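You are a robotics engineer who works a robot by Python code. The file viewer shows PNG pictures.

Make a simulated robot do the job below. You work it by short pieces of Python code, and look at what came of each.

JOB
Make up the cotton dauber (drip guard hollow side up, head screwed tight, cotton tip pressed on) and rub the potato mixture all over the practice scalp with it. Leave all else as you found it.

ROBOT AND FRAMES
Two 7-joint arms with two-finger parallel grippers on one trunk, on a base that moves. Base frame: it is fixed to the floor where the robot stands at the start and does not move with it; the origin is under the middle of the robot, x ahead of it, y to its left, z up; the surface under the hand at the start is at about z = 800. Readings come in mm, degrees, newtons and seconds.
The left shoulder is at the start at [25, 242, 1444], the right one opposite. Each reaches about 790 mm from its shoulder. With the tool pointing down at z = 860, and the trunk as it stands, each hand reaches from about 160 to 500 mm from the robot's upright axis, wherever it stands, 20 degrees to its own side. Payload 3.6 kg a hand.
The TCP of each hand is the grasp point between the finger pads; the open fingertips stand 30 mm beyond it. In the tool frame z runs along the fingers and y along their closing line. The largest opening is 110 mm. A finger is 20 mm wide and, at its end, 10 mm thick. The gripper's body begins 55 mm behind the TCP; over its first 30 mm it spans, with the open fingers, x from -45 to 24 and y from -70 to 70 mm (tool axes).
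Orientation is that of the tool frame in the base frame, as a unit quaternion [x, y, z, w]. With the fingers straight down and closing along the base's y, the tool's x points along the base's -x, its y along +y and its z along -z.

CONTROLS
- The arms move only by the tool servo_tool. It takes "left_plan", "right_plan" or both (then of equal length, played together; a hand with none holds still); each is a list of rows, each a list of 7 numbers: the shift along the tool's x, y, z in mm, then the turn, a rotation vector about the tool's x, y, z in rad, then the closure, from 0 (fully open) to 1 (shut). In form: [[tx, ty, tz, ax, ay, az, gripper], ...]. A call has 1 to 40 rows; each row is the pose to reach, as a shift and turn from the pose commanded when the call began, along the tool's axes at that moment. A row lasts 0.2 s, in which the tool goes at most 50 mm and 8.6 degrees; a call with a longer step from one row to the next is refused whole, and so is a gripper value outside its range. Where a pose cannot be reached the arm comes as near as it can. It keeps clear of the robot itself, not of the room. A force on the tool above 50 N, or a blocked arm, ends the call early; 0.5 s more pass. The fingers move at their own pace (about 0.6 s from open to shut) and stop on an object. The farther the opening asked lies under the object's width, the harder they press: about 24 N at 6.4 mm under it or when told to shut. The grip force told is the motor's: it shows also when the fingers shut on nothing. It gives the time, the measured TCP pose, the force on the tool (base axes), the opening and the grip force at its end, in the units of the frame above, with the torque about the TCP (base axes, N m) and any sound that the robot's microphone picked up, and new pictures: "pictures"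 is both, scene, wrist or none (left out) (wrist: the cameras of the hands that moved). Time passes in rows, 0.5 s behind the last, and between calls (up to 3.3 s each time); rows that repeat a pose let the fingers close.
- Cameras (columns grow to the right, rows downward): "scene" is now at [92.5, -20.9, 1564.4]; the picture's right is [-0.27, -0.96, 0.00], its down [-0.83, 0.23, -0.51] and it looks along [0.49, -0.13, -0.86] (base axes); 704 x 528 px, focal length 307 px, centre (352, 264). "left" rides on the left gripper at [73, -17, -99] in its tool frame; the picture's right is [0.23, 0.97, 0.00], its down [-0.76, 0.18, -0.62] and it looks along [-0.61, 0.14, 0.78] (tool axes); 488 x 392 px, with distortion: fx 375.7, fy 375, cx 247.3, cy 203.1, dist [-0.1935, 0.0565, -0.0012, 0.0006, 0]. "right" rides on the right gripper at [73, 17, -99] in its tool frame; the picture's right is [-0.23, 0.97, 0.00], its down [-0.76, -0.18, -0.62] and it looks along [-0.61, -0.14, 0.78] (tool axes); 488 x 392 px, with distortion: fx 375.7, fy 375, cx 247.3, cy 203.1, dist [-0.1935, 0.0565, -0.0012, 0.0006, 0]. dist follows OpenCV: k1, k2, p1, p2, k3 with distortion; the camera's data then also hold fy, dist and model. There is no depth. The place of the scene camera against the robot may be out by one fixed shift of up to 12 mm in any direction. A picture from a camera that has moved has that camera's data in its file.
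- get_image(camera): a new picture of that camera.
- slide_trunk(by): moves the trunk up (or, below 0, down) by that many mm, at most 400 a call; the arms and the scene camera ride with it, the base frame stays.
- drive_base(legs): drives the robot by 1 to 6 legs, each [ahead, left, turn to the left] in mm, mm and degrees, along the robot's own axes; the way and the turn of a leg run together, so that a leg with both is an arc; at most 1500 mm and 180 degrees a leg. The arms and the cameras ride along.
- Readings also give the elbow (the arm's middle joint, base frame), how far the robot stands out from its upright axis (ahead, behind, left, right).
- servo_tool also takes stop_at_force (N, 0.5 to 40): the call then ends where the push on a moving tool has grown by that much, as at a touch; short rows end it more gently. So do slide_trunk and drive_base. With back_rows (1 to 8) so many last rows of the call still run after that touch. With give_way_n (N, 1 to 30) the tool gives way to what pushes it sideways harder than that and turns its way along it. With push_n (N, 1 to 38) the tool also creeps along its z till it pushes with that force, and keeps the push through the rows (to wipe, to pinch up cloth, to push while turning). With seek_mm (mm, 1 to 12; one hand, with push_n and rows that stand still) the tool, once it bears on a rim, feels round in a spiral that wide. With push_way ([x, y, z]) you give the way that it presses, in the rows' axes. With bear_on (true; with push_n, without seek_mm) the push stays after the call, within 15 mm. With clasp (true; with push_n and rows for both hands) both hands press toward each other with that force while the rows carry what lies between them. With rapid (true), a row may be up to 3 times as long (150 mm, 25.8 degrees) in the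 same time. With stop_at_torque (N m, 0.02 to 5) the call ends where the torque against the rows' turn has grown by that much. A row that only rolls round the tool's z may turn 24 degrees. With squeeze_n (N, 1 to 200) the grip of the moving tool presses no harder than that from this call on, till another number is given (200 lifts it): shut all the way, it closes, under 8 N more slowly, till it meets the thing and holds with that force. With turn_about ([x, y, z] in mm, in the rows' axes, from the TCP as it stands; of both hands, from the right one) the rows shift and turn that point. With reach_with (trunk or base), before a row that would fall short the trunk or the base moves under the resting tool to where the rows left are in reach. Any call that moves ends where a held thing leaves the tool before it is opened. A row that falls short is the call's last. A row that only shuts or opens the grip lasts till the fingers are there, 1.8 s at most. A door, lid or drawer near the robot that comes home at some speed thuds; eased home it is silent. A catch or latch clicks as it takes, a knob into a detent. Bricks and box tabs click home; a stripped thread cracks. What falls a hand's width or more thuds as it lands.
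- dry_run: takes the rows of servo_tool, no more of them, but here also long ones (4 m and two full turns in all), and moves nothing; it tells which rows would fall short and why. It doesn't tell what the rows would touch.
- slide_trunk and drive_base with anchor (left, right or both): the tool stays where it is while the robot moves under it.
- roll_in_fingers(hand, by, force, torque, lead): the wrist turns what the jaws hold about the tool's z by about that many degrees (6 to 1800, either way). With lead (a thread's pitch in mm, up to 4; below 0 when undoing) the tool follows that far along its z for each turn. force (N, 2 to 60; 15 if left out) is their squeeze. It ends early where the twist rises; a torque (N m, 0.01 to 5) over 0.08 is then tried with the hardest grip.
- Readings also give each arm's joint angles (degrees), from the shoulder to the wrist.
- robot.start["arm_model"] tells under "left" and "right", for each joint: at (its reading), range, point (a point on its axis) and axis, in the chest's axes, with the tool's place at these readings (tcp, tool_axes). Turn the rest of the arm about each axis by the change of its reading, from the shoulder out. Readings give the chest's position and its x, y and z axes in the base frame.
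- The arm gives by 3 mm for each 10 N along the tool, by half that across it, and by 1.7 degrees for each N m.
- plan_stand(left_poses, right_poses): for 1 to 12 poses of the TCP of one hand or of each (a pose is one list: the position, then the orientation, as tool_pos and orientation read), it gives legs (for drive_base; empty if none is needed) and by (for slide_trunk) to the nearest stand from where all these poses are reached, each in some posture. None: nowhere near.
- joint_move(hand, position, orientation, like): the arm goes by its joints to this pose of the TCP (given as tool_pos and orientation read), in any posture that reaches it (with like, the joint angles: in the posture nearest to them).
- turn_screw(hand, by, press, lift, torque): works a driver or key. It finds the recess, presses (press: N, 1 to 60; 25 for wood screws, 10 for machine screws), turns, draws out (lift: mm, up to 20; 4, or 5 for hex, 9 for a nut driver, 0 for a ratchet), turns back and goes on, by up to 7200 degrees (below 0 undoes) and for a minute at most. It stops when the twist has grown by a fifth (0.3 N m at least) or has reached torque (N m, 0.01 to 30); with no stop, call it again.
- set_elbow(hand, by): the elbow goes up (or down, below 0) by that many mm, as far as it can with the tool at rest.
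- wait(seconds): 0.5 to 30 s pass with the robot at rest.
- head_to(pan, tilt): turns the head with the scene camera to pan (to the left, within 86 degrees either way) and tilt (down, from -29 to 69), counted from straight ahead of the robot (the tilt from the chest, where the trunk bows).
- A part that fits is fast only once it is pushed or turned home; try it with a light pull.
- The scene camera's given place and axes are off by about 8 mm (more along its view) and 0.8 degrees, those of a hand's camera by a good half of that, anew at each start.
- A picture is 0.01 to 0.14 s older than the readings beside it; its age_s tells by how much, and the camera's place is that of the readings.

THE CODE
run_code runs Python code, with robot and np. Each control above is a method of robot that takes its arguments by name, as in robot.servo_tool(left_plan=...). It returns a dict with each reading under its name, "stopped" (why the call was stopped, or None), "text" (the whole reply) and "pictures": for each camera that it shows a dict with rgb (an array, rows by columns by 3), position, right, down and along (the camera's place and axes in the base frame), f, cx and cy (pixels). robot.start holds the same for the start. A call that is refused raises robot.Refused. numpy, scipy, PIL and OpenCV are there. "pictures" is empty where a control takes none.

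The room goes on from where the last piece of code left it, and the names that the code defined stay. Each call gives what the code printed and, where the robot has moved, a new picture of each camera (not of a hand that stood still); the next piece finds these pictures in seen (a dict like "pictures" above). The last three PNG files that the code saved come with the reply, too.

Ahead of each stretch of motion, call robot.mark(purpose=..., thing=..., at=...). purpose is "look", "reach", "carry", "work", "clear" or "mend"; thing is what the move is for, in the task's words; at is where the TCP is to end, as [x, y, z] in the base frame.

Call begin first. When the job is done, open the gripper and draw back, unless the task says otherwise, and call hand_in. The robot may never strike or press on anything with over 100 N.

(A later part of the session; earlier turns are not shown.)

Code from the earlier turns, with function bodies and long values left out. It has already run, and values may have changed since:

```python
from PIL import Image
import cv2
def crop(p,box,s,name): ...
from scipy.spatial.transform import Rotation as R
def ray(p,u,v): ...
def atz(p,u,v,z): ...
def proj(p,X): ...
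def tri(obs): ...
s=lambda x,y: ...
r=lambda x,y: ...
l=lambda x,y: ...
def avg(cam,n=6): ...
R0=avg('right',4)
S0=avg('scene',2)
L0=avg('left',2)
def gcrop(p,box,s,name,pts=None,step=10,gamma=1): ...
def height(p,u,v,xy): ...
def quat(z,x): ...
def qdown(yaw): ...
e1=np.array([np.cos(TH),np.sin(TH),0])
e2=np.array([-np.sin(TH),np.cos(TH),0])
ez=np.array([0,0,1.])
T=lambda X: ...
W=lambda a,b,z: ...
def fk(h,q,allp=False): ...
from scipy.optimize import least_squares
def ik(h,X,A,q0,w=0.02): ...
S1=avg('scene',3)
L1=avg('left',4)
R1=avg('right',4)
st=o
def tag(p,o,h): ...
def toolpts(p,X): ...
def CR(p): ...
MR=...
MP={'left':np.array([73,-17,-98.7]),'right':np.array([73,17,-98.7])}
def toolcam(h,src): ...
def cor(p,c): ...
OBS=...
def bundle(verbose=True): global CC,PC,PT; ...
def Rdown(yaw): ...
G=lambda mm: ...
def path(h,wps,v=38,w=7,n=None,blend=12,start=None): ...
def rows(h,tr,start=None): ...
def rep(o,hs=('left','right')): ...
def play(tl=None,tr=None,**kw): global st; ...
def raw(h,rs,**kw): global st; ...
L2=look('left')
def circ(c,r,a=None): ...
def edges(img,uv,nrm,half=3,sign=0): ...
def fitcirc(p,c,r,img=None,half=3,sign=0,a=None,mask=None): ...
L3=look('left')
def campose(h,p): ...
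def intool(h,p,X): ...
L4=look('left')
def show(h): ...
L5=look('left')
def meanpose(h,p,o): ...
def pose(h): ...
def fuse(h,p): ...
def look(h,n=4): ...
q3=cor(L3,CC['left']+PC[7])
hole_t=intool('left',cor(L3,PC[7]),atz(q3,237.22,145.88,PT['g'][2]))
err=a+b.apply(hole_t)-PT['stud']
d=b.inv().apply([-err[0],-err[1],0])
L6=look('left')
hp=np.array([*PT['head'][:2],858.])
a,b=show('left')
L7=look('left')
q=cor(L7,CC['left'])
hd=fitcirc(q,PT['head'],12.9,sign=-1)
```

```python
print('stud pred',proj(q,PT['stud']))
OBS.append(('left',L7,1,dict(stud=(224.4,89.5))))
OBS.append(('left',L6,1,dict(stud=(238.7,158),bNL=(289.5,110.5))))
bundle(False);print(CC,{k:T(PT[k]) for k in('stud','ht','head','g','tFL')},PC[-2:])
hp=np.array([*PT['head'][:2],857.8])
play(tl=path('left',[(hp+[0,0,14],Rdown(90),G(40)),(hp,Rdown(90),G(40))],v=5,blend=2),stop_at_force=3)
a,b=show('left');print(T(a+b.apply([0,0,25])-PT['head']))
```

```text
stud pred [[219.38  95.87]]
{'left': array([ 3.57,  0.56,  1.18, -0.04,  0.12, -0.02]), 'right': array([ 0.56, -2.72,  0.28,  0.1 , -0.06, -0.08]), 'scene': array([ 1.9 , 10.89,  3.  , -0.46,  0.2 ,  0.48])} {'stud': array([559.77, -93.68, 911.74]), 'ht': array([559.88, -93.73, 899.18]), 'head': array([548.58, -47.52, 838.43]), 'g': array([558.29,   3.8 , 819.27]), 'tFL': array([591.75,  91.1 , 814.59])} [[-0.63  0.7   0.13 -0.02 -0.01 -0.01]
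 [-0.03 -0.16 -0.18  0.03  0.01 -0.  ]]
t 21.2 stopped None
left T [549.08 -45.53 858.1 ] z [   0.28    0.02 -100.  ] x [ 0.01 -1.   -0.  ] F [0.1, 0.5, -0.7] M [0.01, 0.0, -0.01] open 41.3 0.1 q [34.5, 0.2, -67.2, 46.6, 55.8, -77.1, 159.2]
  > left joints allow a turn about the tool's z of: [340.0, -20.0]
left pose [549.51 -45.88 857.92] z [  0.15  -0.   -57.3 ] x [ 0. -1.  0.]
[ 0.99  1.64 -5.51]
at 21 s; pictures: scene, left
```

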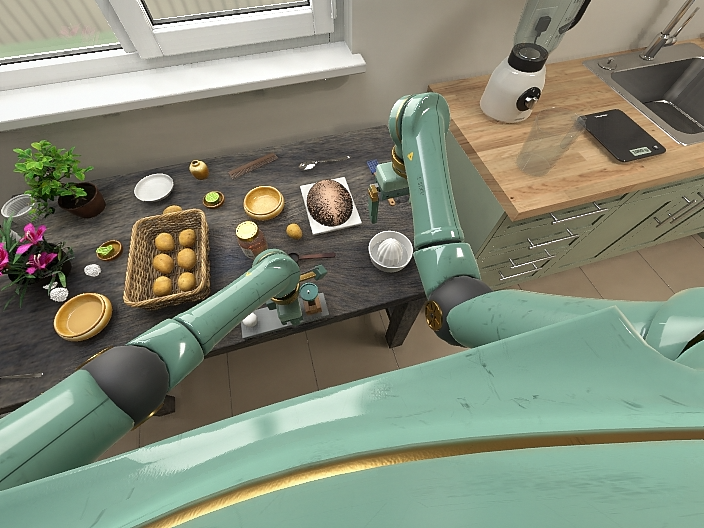

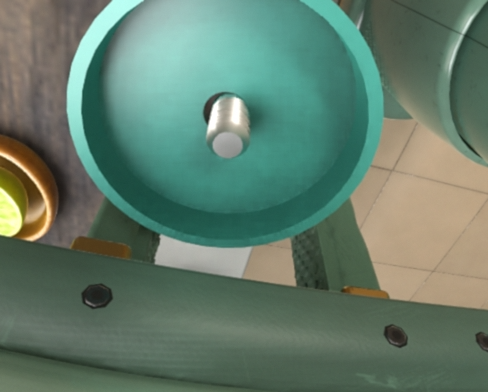

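```python
L8=look('left');q=cor(L8,CC['left'])
s8=fitcirc(q,atz(q,228,145,PT['stud'][2]),2.1,sign=-1);print(s8,T(s8[0]-PT['stud']))
OBS.append(('left',L8,1,dict(stud=tuple(proj(q,s8[0])[0]))))
bundle(False);print(CC,{k:T(PT[k]) for k in('stud','ht','head','g','tFL')},PC[-3:])
a,b=campose('left',cor(L8,PC[-1]));err=a+b.apply([0,0,25])-PT['head'];print(T(err))
d=b.inv().apply([-err[0],-err[1],0])
raw('left',[[d[0]/2,d[1]/2,0,0,0,0,G(36)],[d[0],d[1],0,0,0,0,G(32)],[d[0],d[1],0,0,0,0,1]],squeeze_n=20)
a,b=show('left');print(T(a+b.apply([0,0,25])-PT['head']))
head_top_t=a[2]-PT['head'][2];print('head top in tool z',head_top_t)
```

```text
(array([ 541.16, -170.24,  911.74]), np.float64(2.02), np.float64(0.02), 48) [-0.19  0.41  0.  ]
{'left': array([ 3.62,  0.47,  1.07, -0.07,  0.11, -0.03]), 'right': array([ 0.52, -2.8 ,  0.19,  0.07, -0.05, -0.08]), 'scene': array([ 1.99, 11.14,  3.11, -0.44,  0.2 ,  0.49])} {'stud': array([559.68, -93.73, 912.01]), 'ht': array([559.82, -93.77, 899.39]), 'head': array([548.54, -47.59, 838.73]), 'g': array([558.25,   3.7 , 819.6 ]), 'tFL': array([591.71,  90.95, 814.9 ])} [[-0.57  0.83  0.15 -0.02 -0.01 -0.  ]
 [ 0.01 -0.09 -0.18  0.03  0.01 -0.  ]
 [-0.04 -0.2  -0.03  0.   -0.    0.  ]]
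[ 1.12  1.54 -5.91]
t 22.5 stopped None
left T [549.02 -47.96 857.  ] z [   0.85    0.06 -100.  ] x [ 0. -1. -0.] F [-0.5, -0.7, 0.8] M [0.0, 0.0, 0.01] open 24.4 18.8 q [34.2, 0.2, -67.2, 47.1, 55.4, -77.0, 159.6]
  > left joints allow a turn about the tool's z of: [340.0, -20.0]
left pose [548.87 -48.2  857.14] z [  0.48   0.03 -57.3 ] x [ 0. -1. -0.]
[ 0.54 -0.6  -6.59]
head top in tool z 18.41176166121636
at 22 s; pictures: scene, left
```

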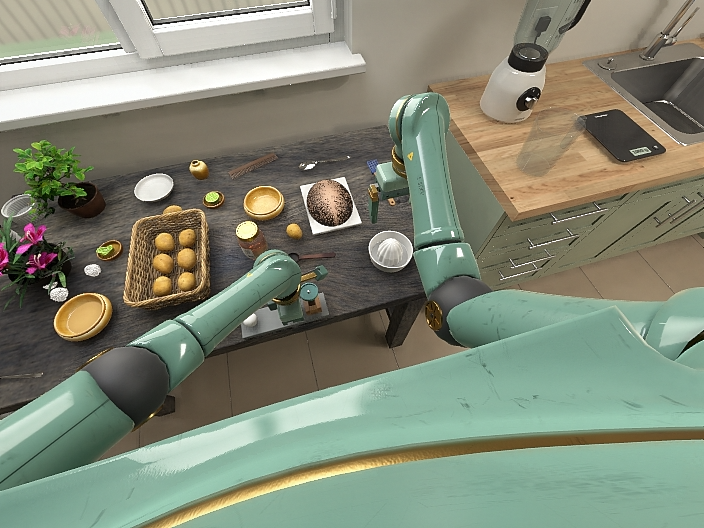

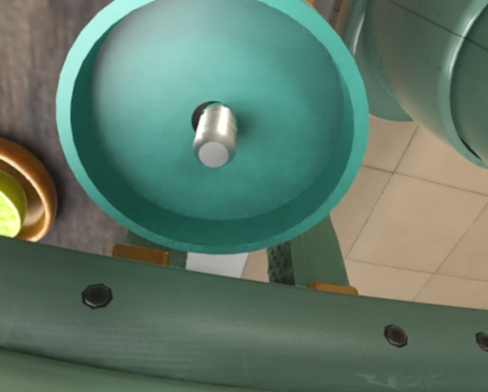

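```python
stud=PT['stud'].copy()
robot.mark(purpose="carry",thing="head",at=[stud[0],stud[1],952])
Rh=Rdown(60)
near=np.array([*stud[:2],966.])-Rh.apply([14,0,0])
play(tl=path('left',[(a+[0,1,60],Rdown(75),1),(a+[0,1,109],Rdown(62),1),(near,Rh,1)],v=24,blend=5))
a,b=show('left')
L9=look('left');q=cor(L9,CC['left'])
hd=fitcirc(q,a+b.apply([0,0,head_top_t]),12.85,sign=-1,half=5);print(hd,intool('left',L9,hd[0]))
gcrop(L9,(160,50,320,220),7,'a.png',proj(q,np.vstack([circ(hd[0],hd[1]),circ(hd[0]-[0,0,23],hd[1]),circ(stud,2)])),gamma=1.5)
```

```text
t 24.4 stopped None
left T [567.35 -81.43 966.8 ] z [  -0.17   -0.11 -100.  ] x [-0.5  -0.87  0.  ] F [0.4, -0.3, -0.5] M [-0.03, 0.02, 0.04] open 24.4 18.8 q [41.4, 3.5, -68.3, 66.8, 69.8, -100.3, 147.4]
  > left joints allow a turn about the tool's z of: [320.0, -30.0]
left pose [567.19 -81.2  966.35] z [ -0.11  -0.05 -57.3 ] x [-0.5  -0.87  0.  ]
(array([ 550.14, -160.26,  947.94]), np.float64(12.69), np.float64(0.16), 44) [ 0.83 -0.41 18.41]
at 24 s; pictures: scene, left, a.png
```

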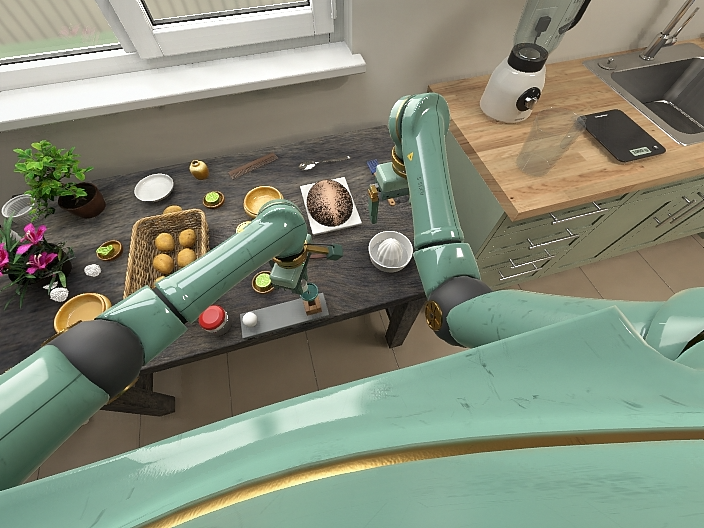

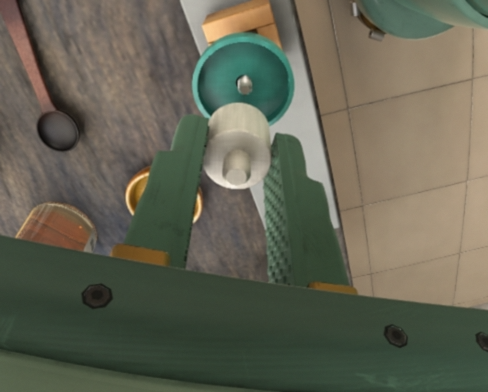

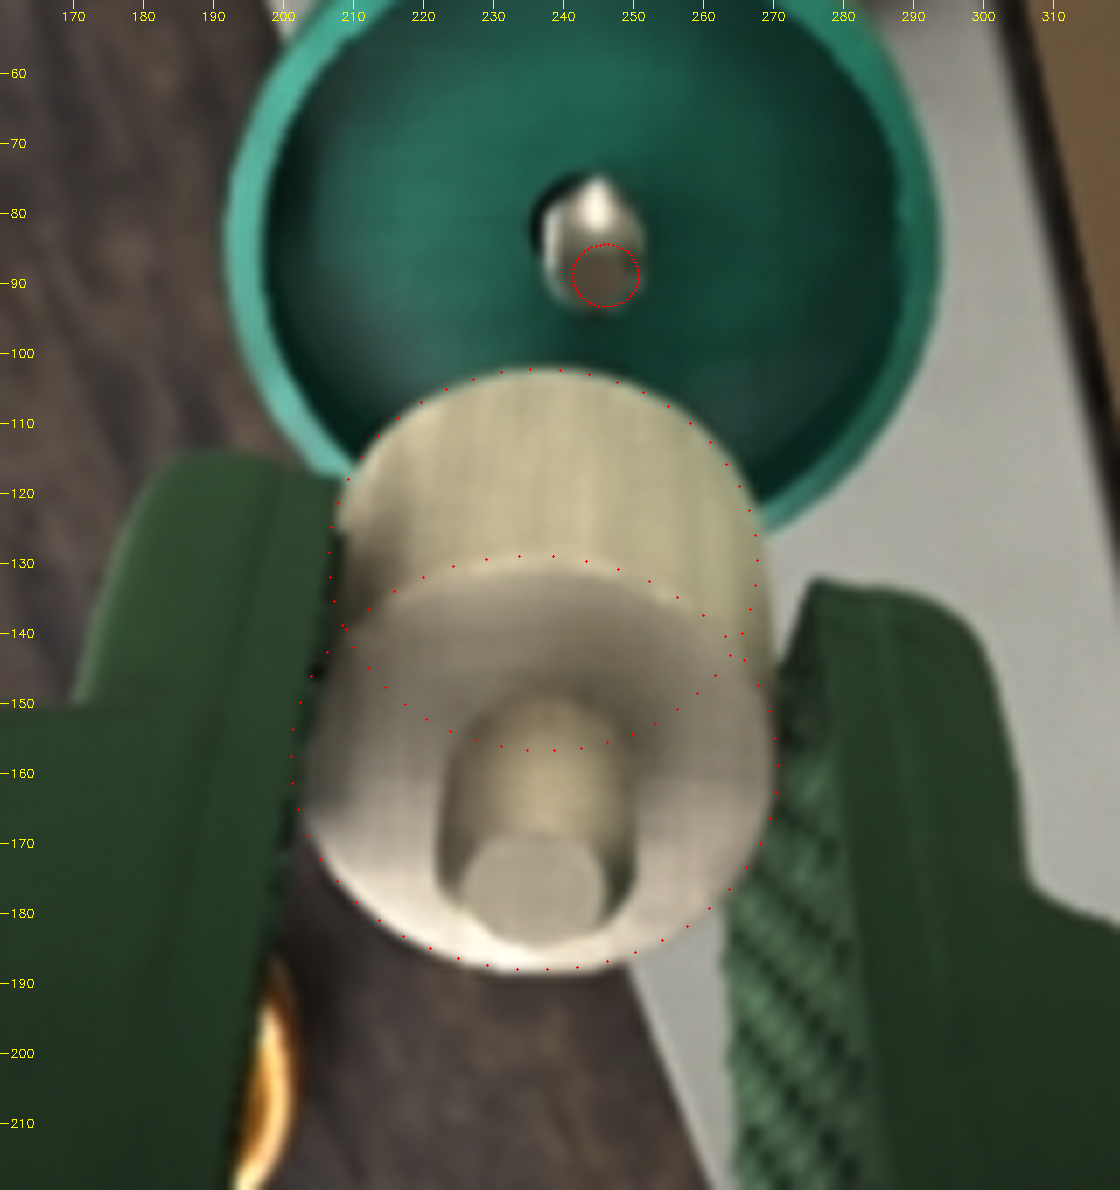

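```python
s_t=intool('left',L9,atz(q,245.7,88.9,stud[2]));print(s_t)
print('peg top',height(q,235.7,176.3,hd[0])[0]-hd[0][2])
d=s_t-[0.6,-0.2,0]
rs=[[d[0]*f,d[1]*f,z,0,0,0,1] for f,z in ((.25,1),(.55,3),(.8,5),(.95,7),(1,9),(1,10.5),(1,12),(1,13),(1,14),(1,15),(1,16),(1,17),(1,18),(1,19),(1,20),(1,21),(1,22))]
raw('left',rs,stop_at_force=3)
a,b=show('left');print('head bottom - stud',T(a+b.apply([.6,-.2,41.4])-stud))
L10=look('left');gcrop(L10,(160,50,320,220),6,'a.png')
```

```text
[14.49 -0.   54.37]
peg top 10.470154816671084
t 28.2 stopped stopped in row 16 (left hand): the force on the tool changed by as much as was asked; the commanded pose now lies on the row's line, as far along as the tool got
left T [558.98 -94.42 948.6 ] z [  -0.17   -0.11 -100.  ] x [-0.5  -0.87  0.  ] F [-0.2, -0.4, 1.8] M [-0.03, -0.02, 0.0] open 24.4 19.1 q [40.4, 0.7, -69.3, 62.2, 66.9, -96.4, 145.5]
  > left joints allow a turn about the tool's z of: [320.0, -30.0]
  > stopped in row 16 (left hand): the force on the tool changed by as much as was asked; the commanded pose now lies on the row's line, as far along as the tool got
left pose [558.83 -94.3  948.45] z [ -0.15  -0.04 -57.3 ] x [-0.5  -0.87  0.  ]
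head bottom - stud [-1.09 -1.21 -4.95]
at 28 s; pictures: scene, left, a.png
```

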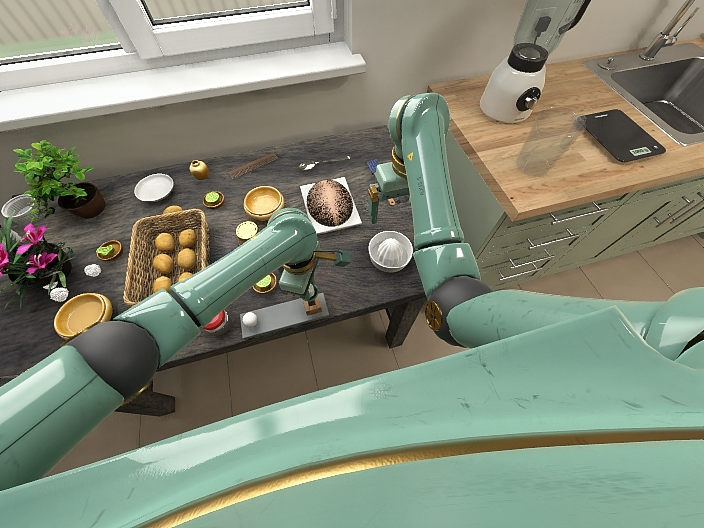

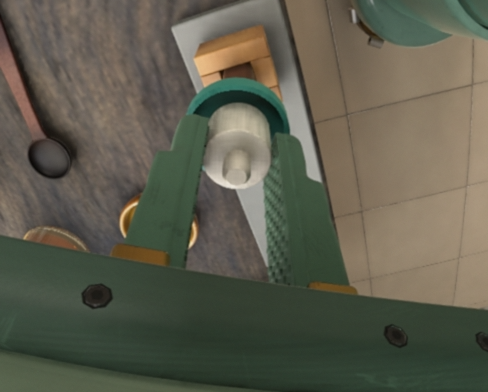

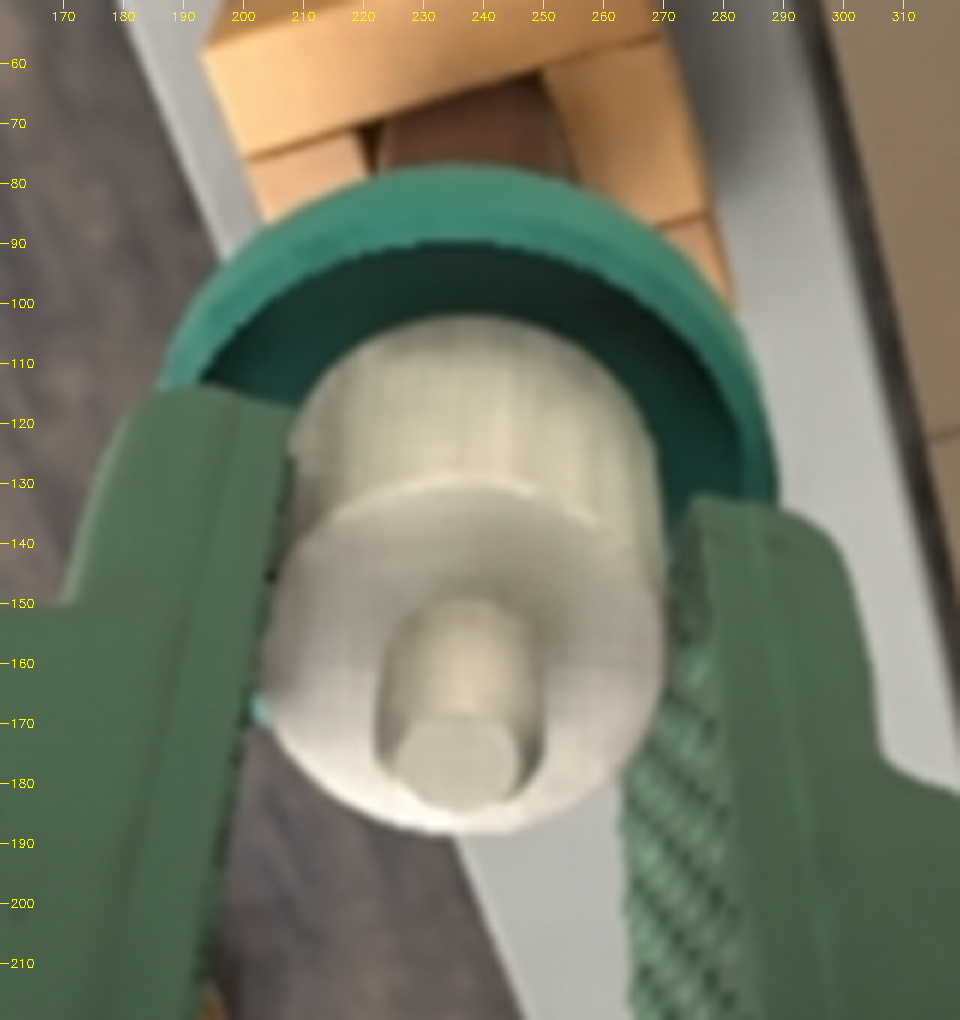

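```python
robot.mark(purpose="work",thing="head",at=[stud[0],stud[1],945])
angs=[6]+list(np.linspace(20,286,15))+[296,300]
raw('left',[[-0.5,0,0,0,0,np.radians(x),1] for x in angs],push_n=4,stop_at_torque=0.15)
a,b=show('left');print('head bottom - stud',T(a+b.apply([.6,-.2,41.4])-stud))
L11=look('left');gcrop(L11,(140,20,340,220),5,'a.png')
```

```text
t 32.2 stopped None
left T [560.17 -92.84 949.  ] z [  -0.09   -0.18 -100.  ] x [ 0.5  -0.87  0.  ] F [-1.0, -0.1, 4.8] M [0.06, -0.01, 0.02] open 24.4 19.2 q [52.2, 2.9, -91.0, 62.1, 80.2, -83.7, -150.7]
  > left joints allow a turn about the tool's z of: [20.0, -330.0]
left pose [559.94 -93.25 948.45] z [ -0.08  -0.1  -57.3 ] x [ 0.5  -0.87  0.  ]
head bottom - stud [ 0.68 -0.01 -4.95]
at 32 s; pictures: scene, left, a.png
```

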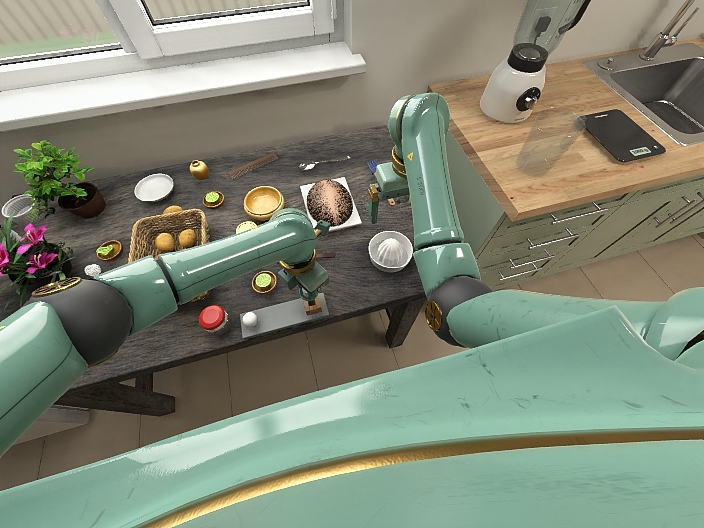

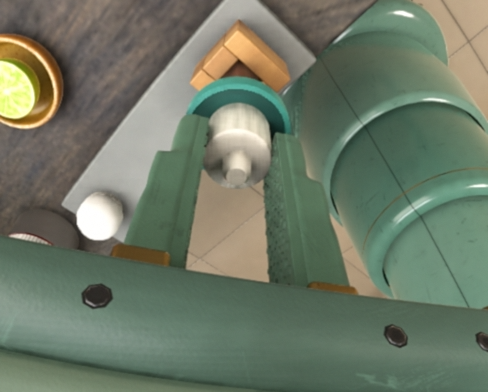

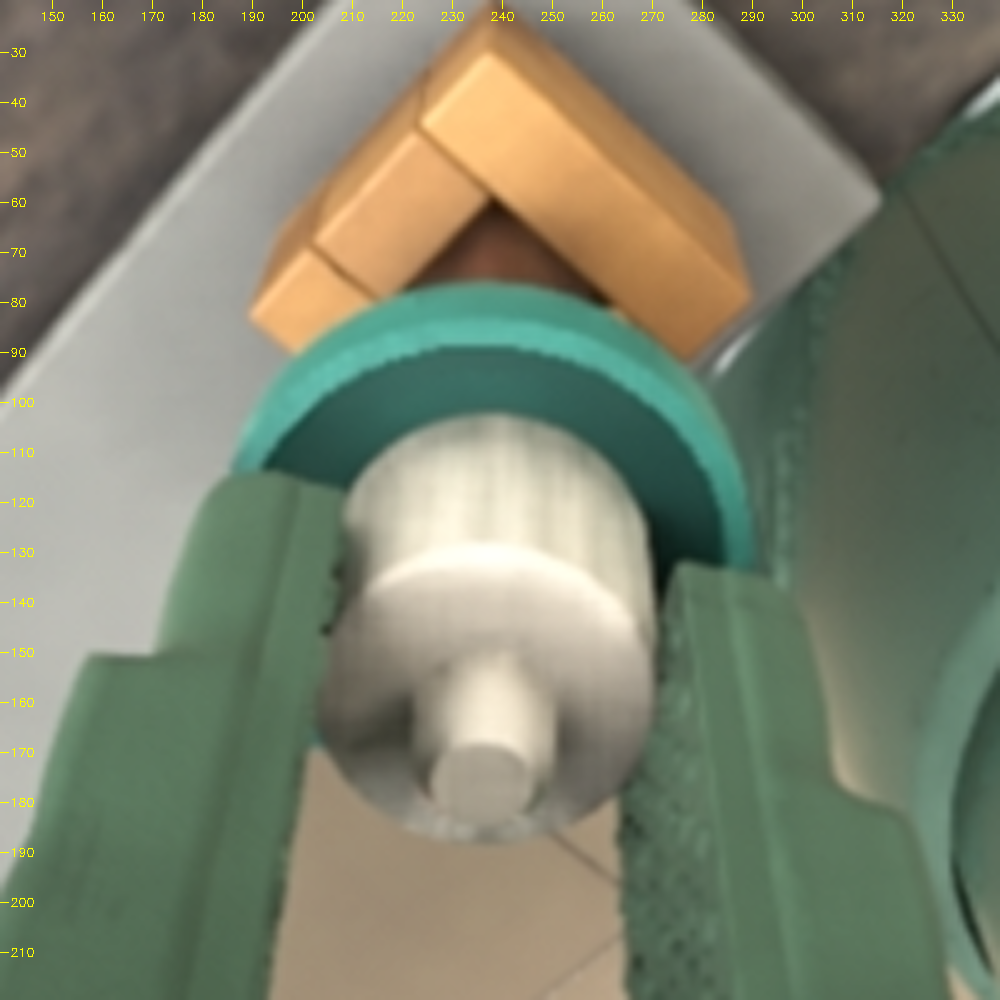

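```python
OBS.append(('left',L11,1,dict(tNR=(316.3,59.7),bNR=(290.3,79.2),bFR=(237.7,29.8),tFL=(62.3,203.5))))
OBS.append(('left',L10,1,dict(bFR=(193,57.7),tFR=(171,27.5))))
for o_ in OBS:
    if o_[1] is L5:o_[3]['bFR']=(191.7,58)
    if o_[1] is L6:o_[3]['bFR']=(190,70)
    if o_[1] is R0:o_[3]['bFR']=(312.8,123.8)
bundle(False);print(CC,{k:T(PT[k]) for k in('stud','ht','head','g','tFL','bFR','bNL')},PC[-2:])
for p in (L9,L10,L11):
    qq=cor(p,CC['left']);ya=np.arctan2(p['R'][1,0],p['R'][0,0])
    c=fitcirc(qq,[stud[0],stud[1],910],20,sign=1,a=ya+np.radians(np.linspace(-58,58,40)),half=4)
    print(c,intool('left',p,c[0]))
print(cv2.phaseCorrelate(*[cv2.Laplacian(cv2.GaussianBlur(p['rgb'][95:195,210:265].mean(2),(0,0),1),cv2.CV_64F) for p in (L10,L11)]))
```

```text
{'left': array([ 3.74,  0.42,  0.86, -0.09,  0.08, -0.05]), 'right': array([ 0.81, -2.85,  0.14,  0.07, -0.15, -0.07]), 'scene': array([ 1.73, 11.53,  2.58, -0.42,  0.23,  0.54])} {'stud': array([559.59, -93.7 , 911.83]), 'ht': array([559.58, -93.72, 899.41]), 'head': array([548.44, -47.56, 838.54]), 'g': array([558.38,   3.76, 819.03]), 'tFL': array([592.1 ,  91.12, 814.33]), 'bFR': array([ 579.34, -113.56,  845.32]), 'bNL': array([539.94, -73.74, 844.61])} [[ 0.29 -0.15 -0.23 -0.    0.03 -0.05]
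 [-0.18  0.5   0.12 -0.04 -0.01 -0.01]]
(array([ 542.41, -171.08,  910.  ]), np.float64(19.89), np.float64(0.04), 40) [14.04 -1.04 56.38]
(array([ 540.75, -171.52,  910.  ]), np.float64(20.0), np.float64(0.04), 40) [-0.08 -0.67 38.45]
(array([ 542.19, -170.56,  910.  ]), np.float64(19.96), np.float64(0.04), 40) [ 0.49 -0.59 38.45]
((0.2046921117885816, 0.473524684696244), 0.4070468996172856)
at 32 s; pictures: none, as the robot has not moved
```

```python
st=robot.roll_in_fingers(hand='left',by=540,force=15,torque=0.3,lead=1.0);rep(st,['left'])
a,b=show('left')
def headz(p,z0):
    qq=cor(p,CC['left']);ya=np.arctan2(p['R'][1,0],p['R'][0,0])
    c=fitcirc(qq,[stud[0],stud[1],910],20,sign=1,a=ya+np.radians(np.linspace(-58,58,40)),half=4)
    print('guard',c,intool('left',p,c[0]))
L12=look('left');headz(L12,930);gcrop(L12,(160,50,320,220),6,'a.png')
```

```text
t 55.0 stopped None
left T [558.33 -94.82 945.7 ] z [  -0.18    0.54 -100.  ] x [ 0.5  -0.87 -0.01] F [-0.6, 0.1, -0.5] M [0.01, -0.02, 0.01] open 38.3 0.0 q [46.6, 2.0, -81.1, 61.5, 73.9, -90.0, -152.1]
  > left_mean force: [-0.23, 0.1, -0.37]
  > right_mean force: [-0.06, 0.07, -0.15]
  > fingers rolled: 540.0
  > strokes: 4
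left pose [559.08 -93.84 945.74] z [ -0.07   0.33 -57.3 ] x [ 0.5  -0.87 -0.01]
guard (array([ 540.62, -170.56,  910.  ]), np.float64(19.86), np.float64(0.04), 40) [ 0.06 -0.03 35.74]
at 55 s; pictures: scene, left, a.png
```

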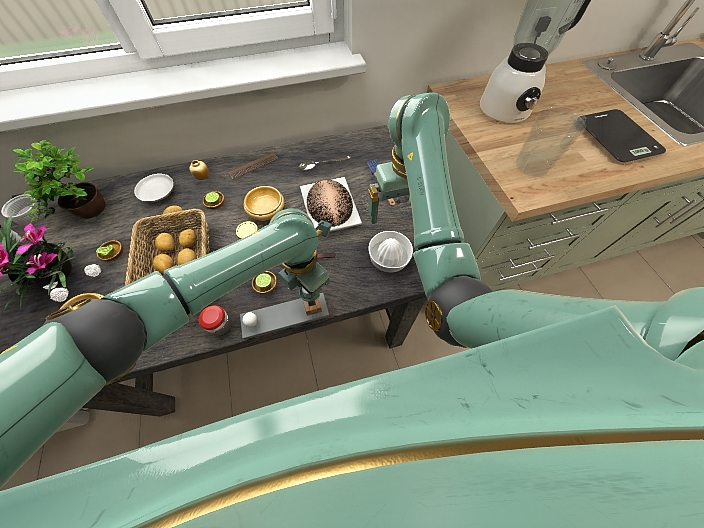

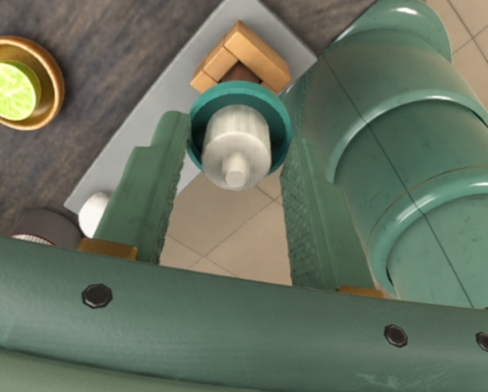

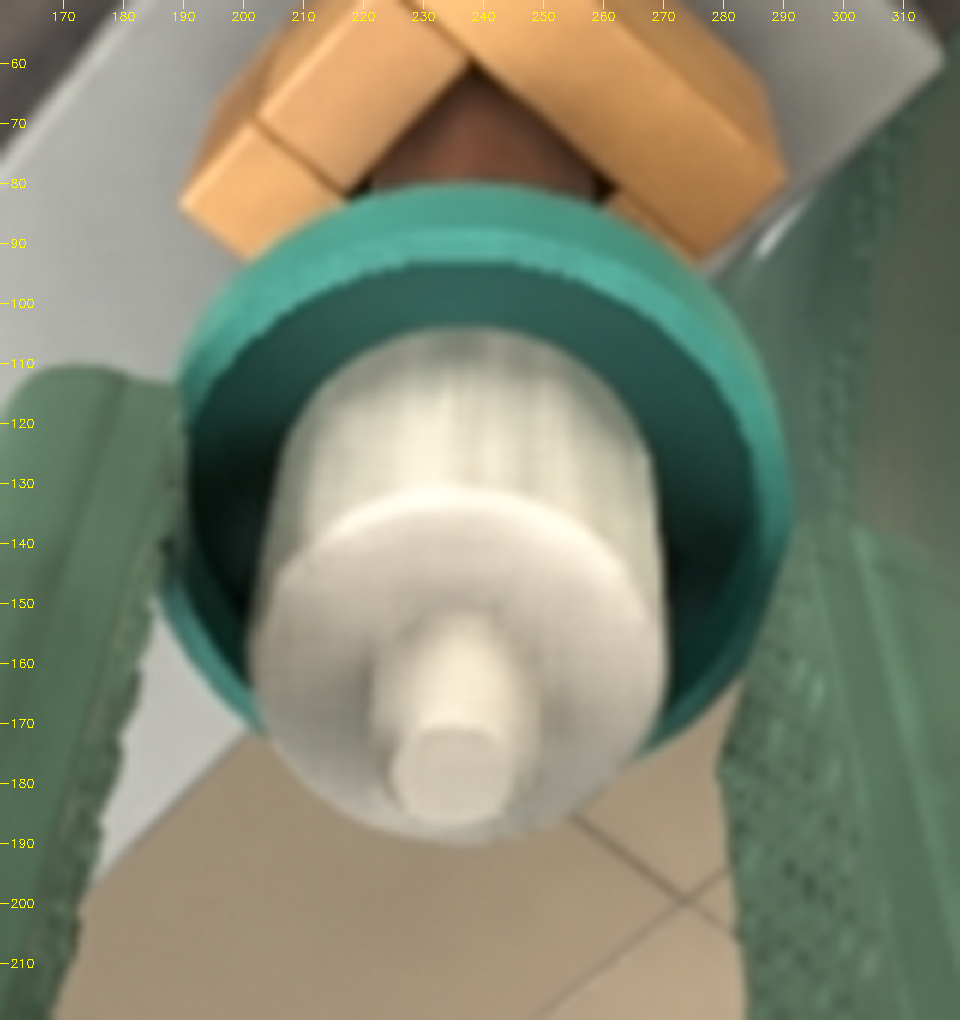

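```python
st=robot.roll_in_fingers(hand='left',by=1080,force=15,torque=0.3,lead=1.0);rep(st,['left'])
a,b=show('left')
L13=look('left');headz(L13,930);gcrop(L13,(160,50,320,220),6,'a.png')
```

```text
t 79.9 stopped it turns too hard, or the strokes slip, at about 0.28 N m
left T [558.37 -94.41 945.3 ] z [  -0.49    0.34 -100.  ] x [-0.21  0.98  0.  ] F [0.7, 0.0, 0.2] M [0.0, -0.03, -0.03] open 38.6 0.0 q [33.2, -3.3, -55.2, 61.5, 56.2, -102.0, 2.4]
  > left_mean force: [-0.36, 0.06, 0.35]
  > right_mean force: [0.38, -0.04, -0.09]
  > fingers rolled: 247.0
  > strokes: 5
  > stopped: it turns too hard, or the strokes slip, at about 0.28 N m
left pose [558.78 -94.08 945.35] z [ -0.23   0.14 -57.3 ] x [-0.21  0.98  0.  ]
guard (array([ 539.28, -170.92,  910.  ]), np.float64(19.88), np.float64(0.04), 40) [-0.04 -0.84 35.35]
at 80 s; pictures: scene, left, a.png
```

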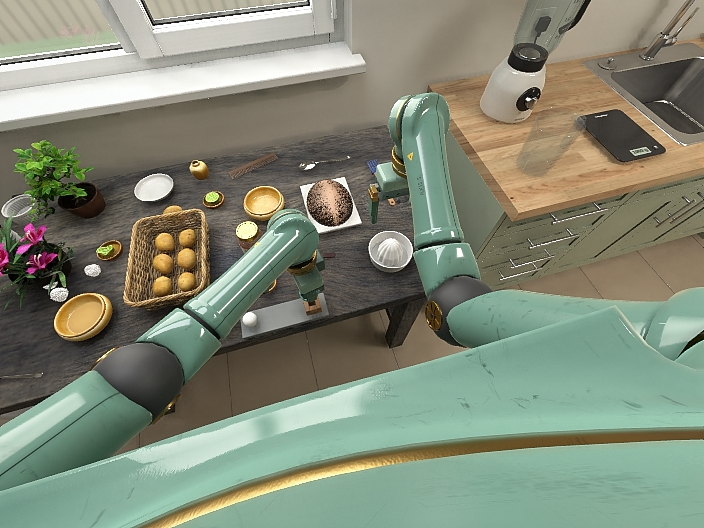

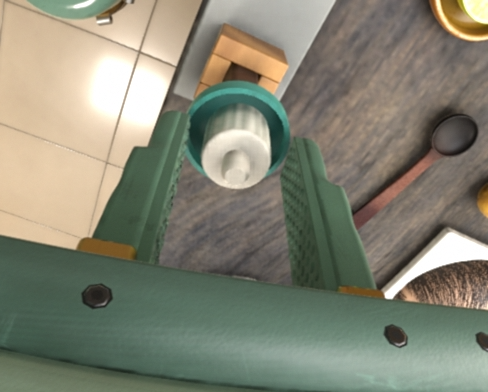

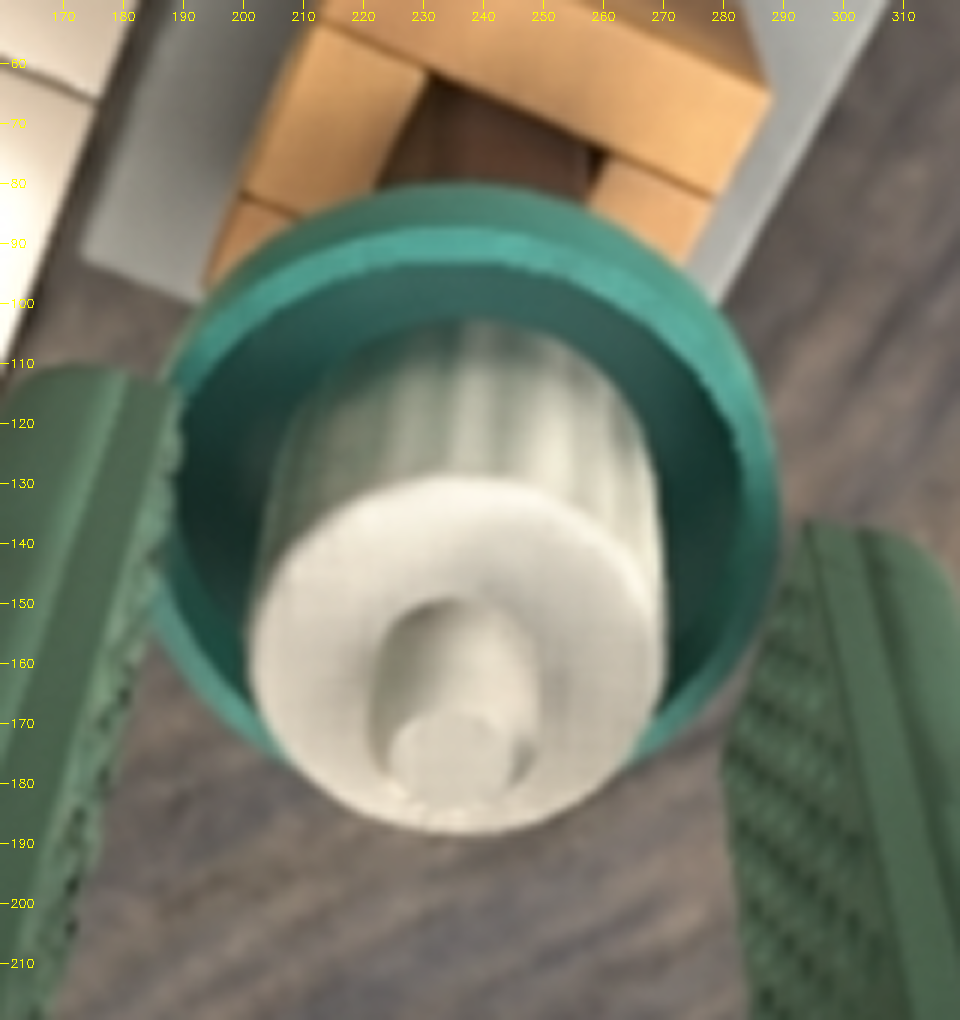

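```python
from scipy.spatial import ConvexHull
OBS.append(('left',L13,1,dict(tNR=(172.7,92))))
def cot(x):
    cx,cy,r,zm,zt,rb=x;pts=[]
    aa=np.linspace(0,2*np.pi,72,endpoint=False)
    for t in np.linspace(0,np.pi/2,14): pts.append(circ([cx,cy,zm+(zt-zm)*np.sin(t)],r*np.cos(t),aa))
    for t in np.linspace(0,1,8): pts.append(circ([cx,cy,zm+(815.5-zm)*t],r-(r-rb)*t*t,aa))
    return np.vstack(pts)
def fitsil(model,x,views,its=(5,3,2),nd=40,prior=None,sign=0):
    aa=np.linspace(0,2*np.pi,nd,endpoint=False);N=np.stack([np.cos(aa),np.sin(aa)],1)
    for half in its:
        tg=[]
        for v in views:
            uv=proj(v,model(x));sp=uv[np.argmax(uv@N.T,0)]
            e,w=edges(v['rgb'].astype(float),sp,N,half,sign);ok=w>6
            if 'mask' in v: ok&=v['mask'](e)
            tg.append(((e*N).sum(1),ok))
        def f(y):
            M=model(y);r=np.concatenate([((proj(v,M)@N.T).max(0)-t)[ok] for v,(t,ok) in zip(views,tg)])
            return r if prior is None else np.r_[r,prior(y)]
        o=least_squares(f,x,loss='cauchy',f_scale=.5,diff_step=None);x=o.x
    return x,np.median(np.abs(o.fun))
pcs={id(o_[1]):PC[i] for i,o_ in enumerate(OBS[:len(PC)])}
cv=lambda p,h='left':cor(p,CC[h]+pcs.get(id(p),0))
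views=[cv(L0),cv(L1),cv(L2),cv(L11)]
c0=tri([(views[0],121.5,205.5),(views[1],301,111),(views[2],269.5,200),(views[3],99,216)]);print(c0)
xc,e=fitsil(cot,np.array([c0[0][0],c0[0][1],16,835,852,13]),views);print(xc,e,T(np.array([*xc[:2],0])))
ims=[]
for v in views:
    uv=proj(v,cot(xc));c=uv.mean(0).astype(int);gcrop(v,(c[0]-42,c[1]-42,c[0]+42,c[1]+42),7,'a.png',uv[ConvexHull(uv).vertices],gamma=1.6);ims.append(np.array(Image.open('a.png')))
Image.fromarray(np.vstack([np.hstack(ims[:2]),np.hstack(ims[2:])])).save('a.png')
qq=cv(L13);a,b=pose('left');hd=fitcirc(qq,[stud[0],stud[1],927],12.8,sign=-1);print('head now',hd,T(hd[0]))
```

```text
(array([567.16, -15.57, 829.77]), [0.9, 0.7, 0.7, 1.6])
[567.13 -14.98  17.18 831.03 849.32  14.71] 0.46156273614586496 [563.69  64.09   0.  ]
head now (array([ 539.79, -170.11,  927.  ]), np.float64(12.71), np.float64(0.08), 48) [558.21 -93.33 927.  ]
at 80 s; pictures: a.png
```

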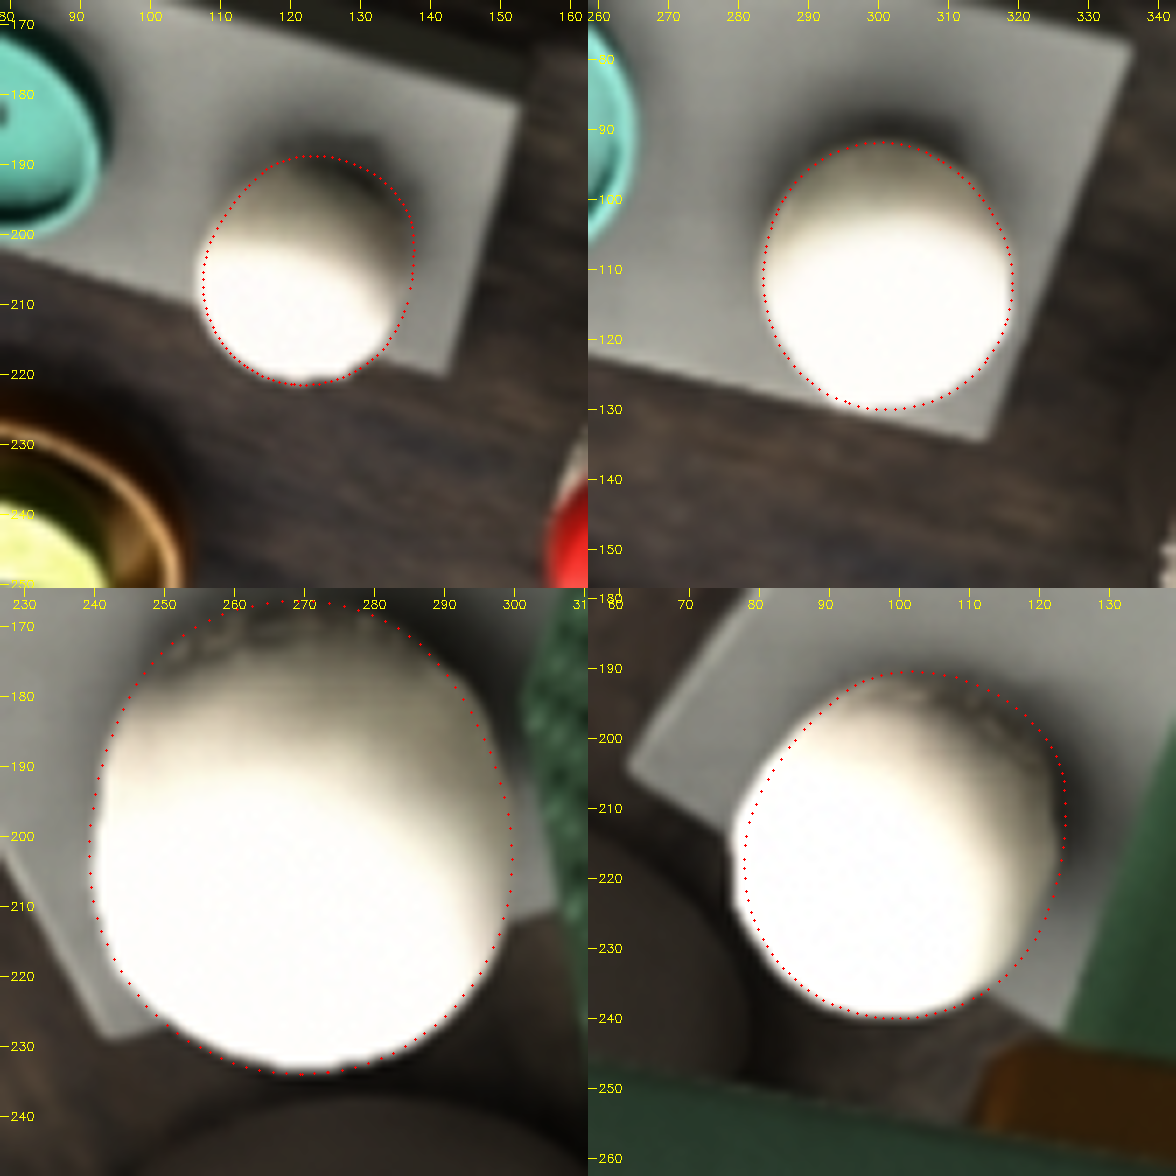

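```python
S2=look('scene',3)
s0,s1,s2=cv(S0,'scene'),cv(S1,'scene'),cv(S2,'scene');r0,r1=cv(R0,'right'),cv(R1,'right')
def dome(x):
    c1,c2,a_,b_,h,k=x # visible half axes at the board, height, share of the ellipsoid's half height that is sunk
    aa=np.linspace(0,2*np.pi,90,endpoint=False);pts=[]
    for t in np.linspace(np.arcsin(k),np.pi/2,16):
        s_=np.cos(t)/np.sqrt(1-k*k);z=812+h*(np.sin(t)-k)/(1-k)
        pts.append(np.outer(c1+a_*s_*np.cos(aa),e1)+np.outer(c2+b_*s_*np.sin(aa),e2)+z*ez)
    return np.vstack(pts)
xd=np.array([888.5,-217.8,90,67,40,.4])
gcrop(S2,(225,165,420,280),7,'a.png',proj(s2,dome(xd))[ConvexHull(proj(s2,dome(xd))).vertices])
gcrop(R1,(295,135,445,290),6,'b.png',proj(r1,dome(xd))[ConvexHull(proj(r1,dome(xd))).vertices])
gcrop(S0,(290,135,400,212),10,'c.png',proj(s0,dome(xd))[ConvexHull(proj(s0,dome(xd))).vertices])
def Rside(yaw,pitch,roll):
    # tool z along e1 turned by yaw (left +), pitched down by pitch; roll 0 = camera up
    base=R.from_matrix(np.stack([ez,-e2,e1],1))
    return R.from_rotvec(ez*np.radians(yaw))*R.from_rotvec(e2*np.radians(pitch))*base*R.from_rotvec([0,0,np.radians(roll)])
for nm,ps in dict(grip=[(W(545,-93.7,874),Rside(0,-15,180))],grip0=[(W(545,-93.7,874),Rside(0,0,180))],rub=[(W(975,-218,910),Rside(10,35,0)),(W(790,-218,900),Rside(10,10,0)),(W(950,-30,900),Rside(25,25,0))]).items():
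    print(nm,robot.plan_stand(right_poses=[[*p,*r.as_quat()] for p,r in ps])['text'])
```

```text
grip legs: []
by: -300.0
grip0 legs: [[75.0, 75.0, 0.0]]
by: -200.0
rub legs: [[75.0, 75.0, 0.0]]
by: -400.0
at 80 s; pictures: scene, a.png, b.png, c.png
```

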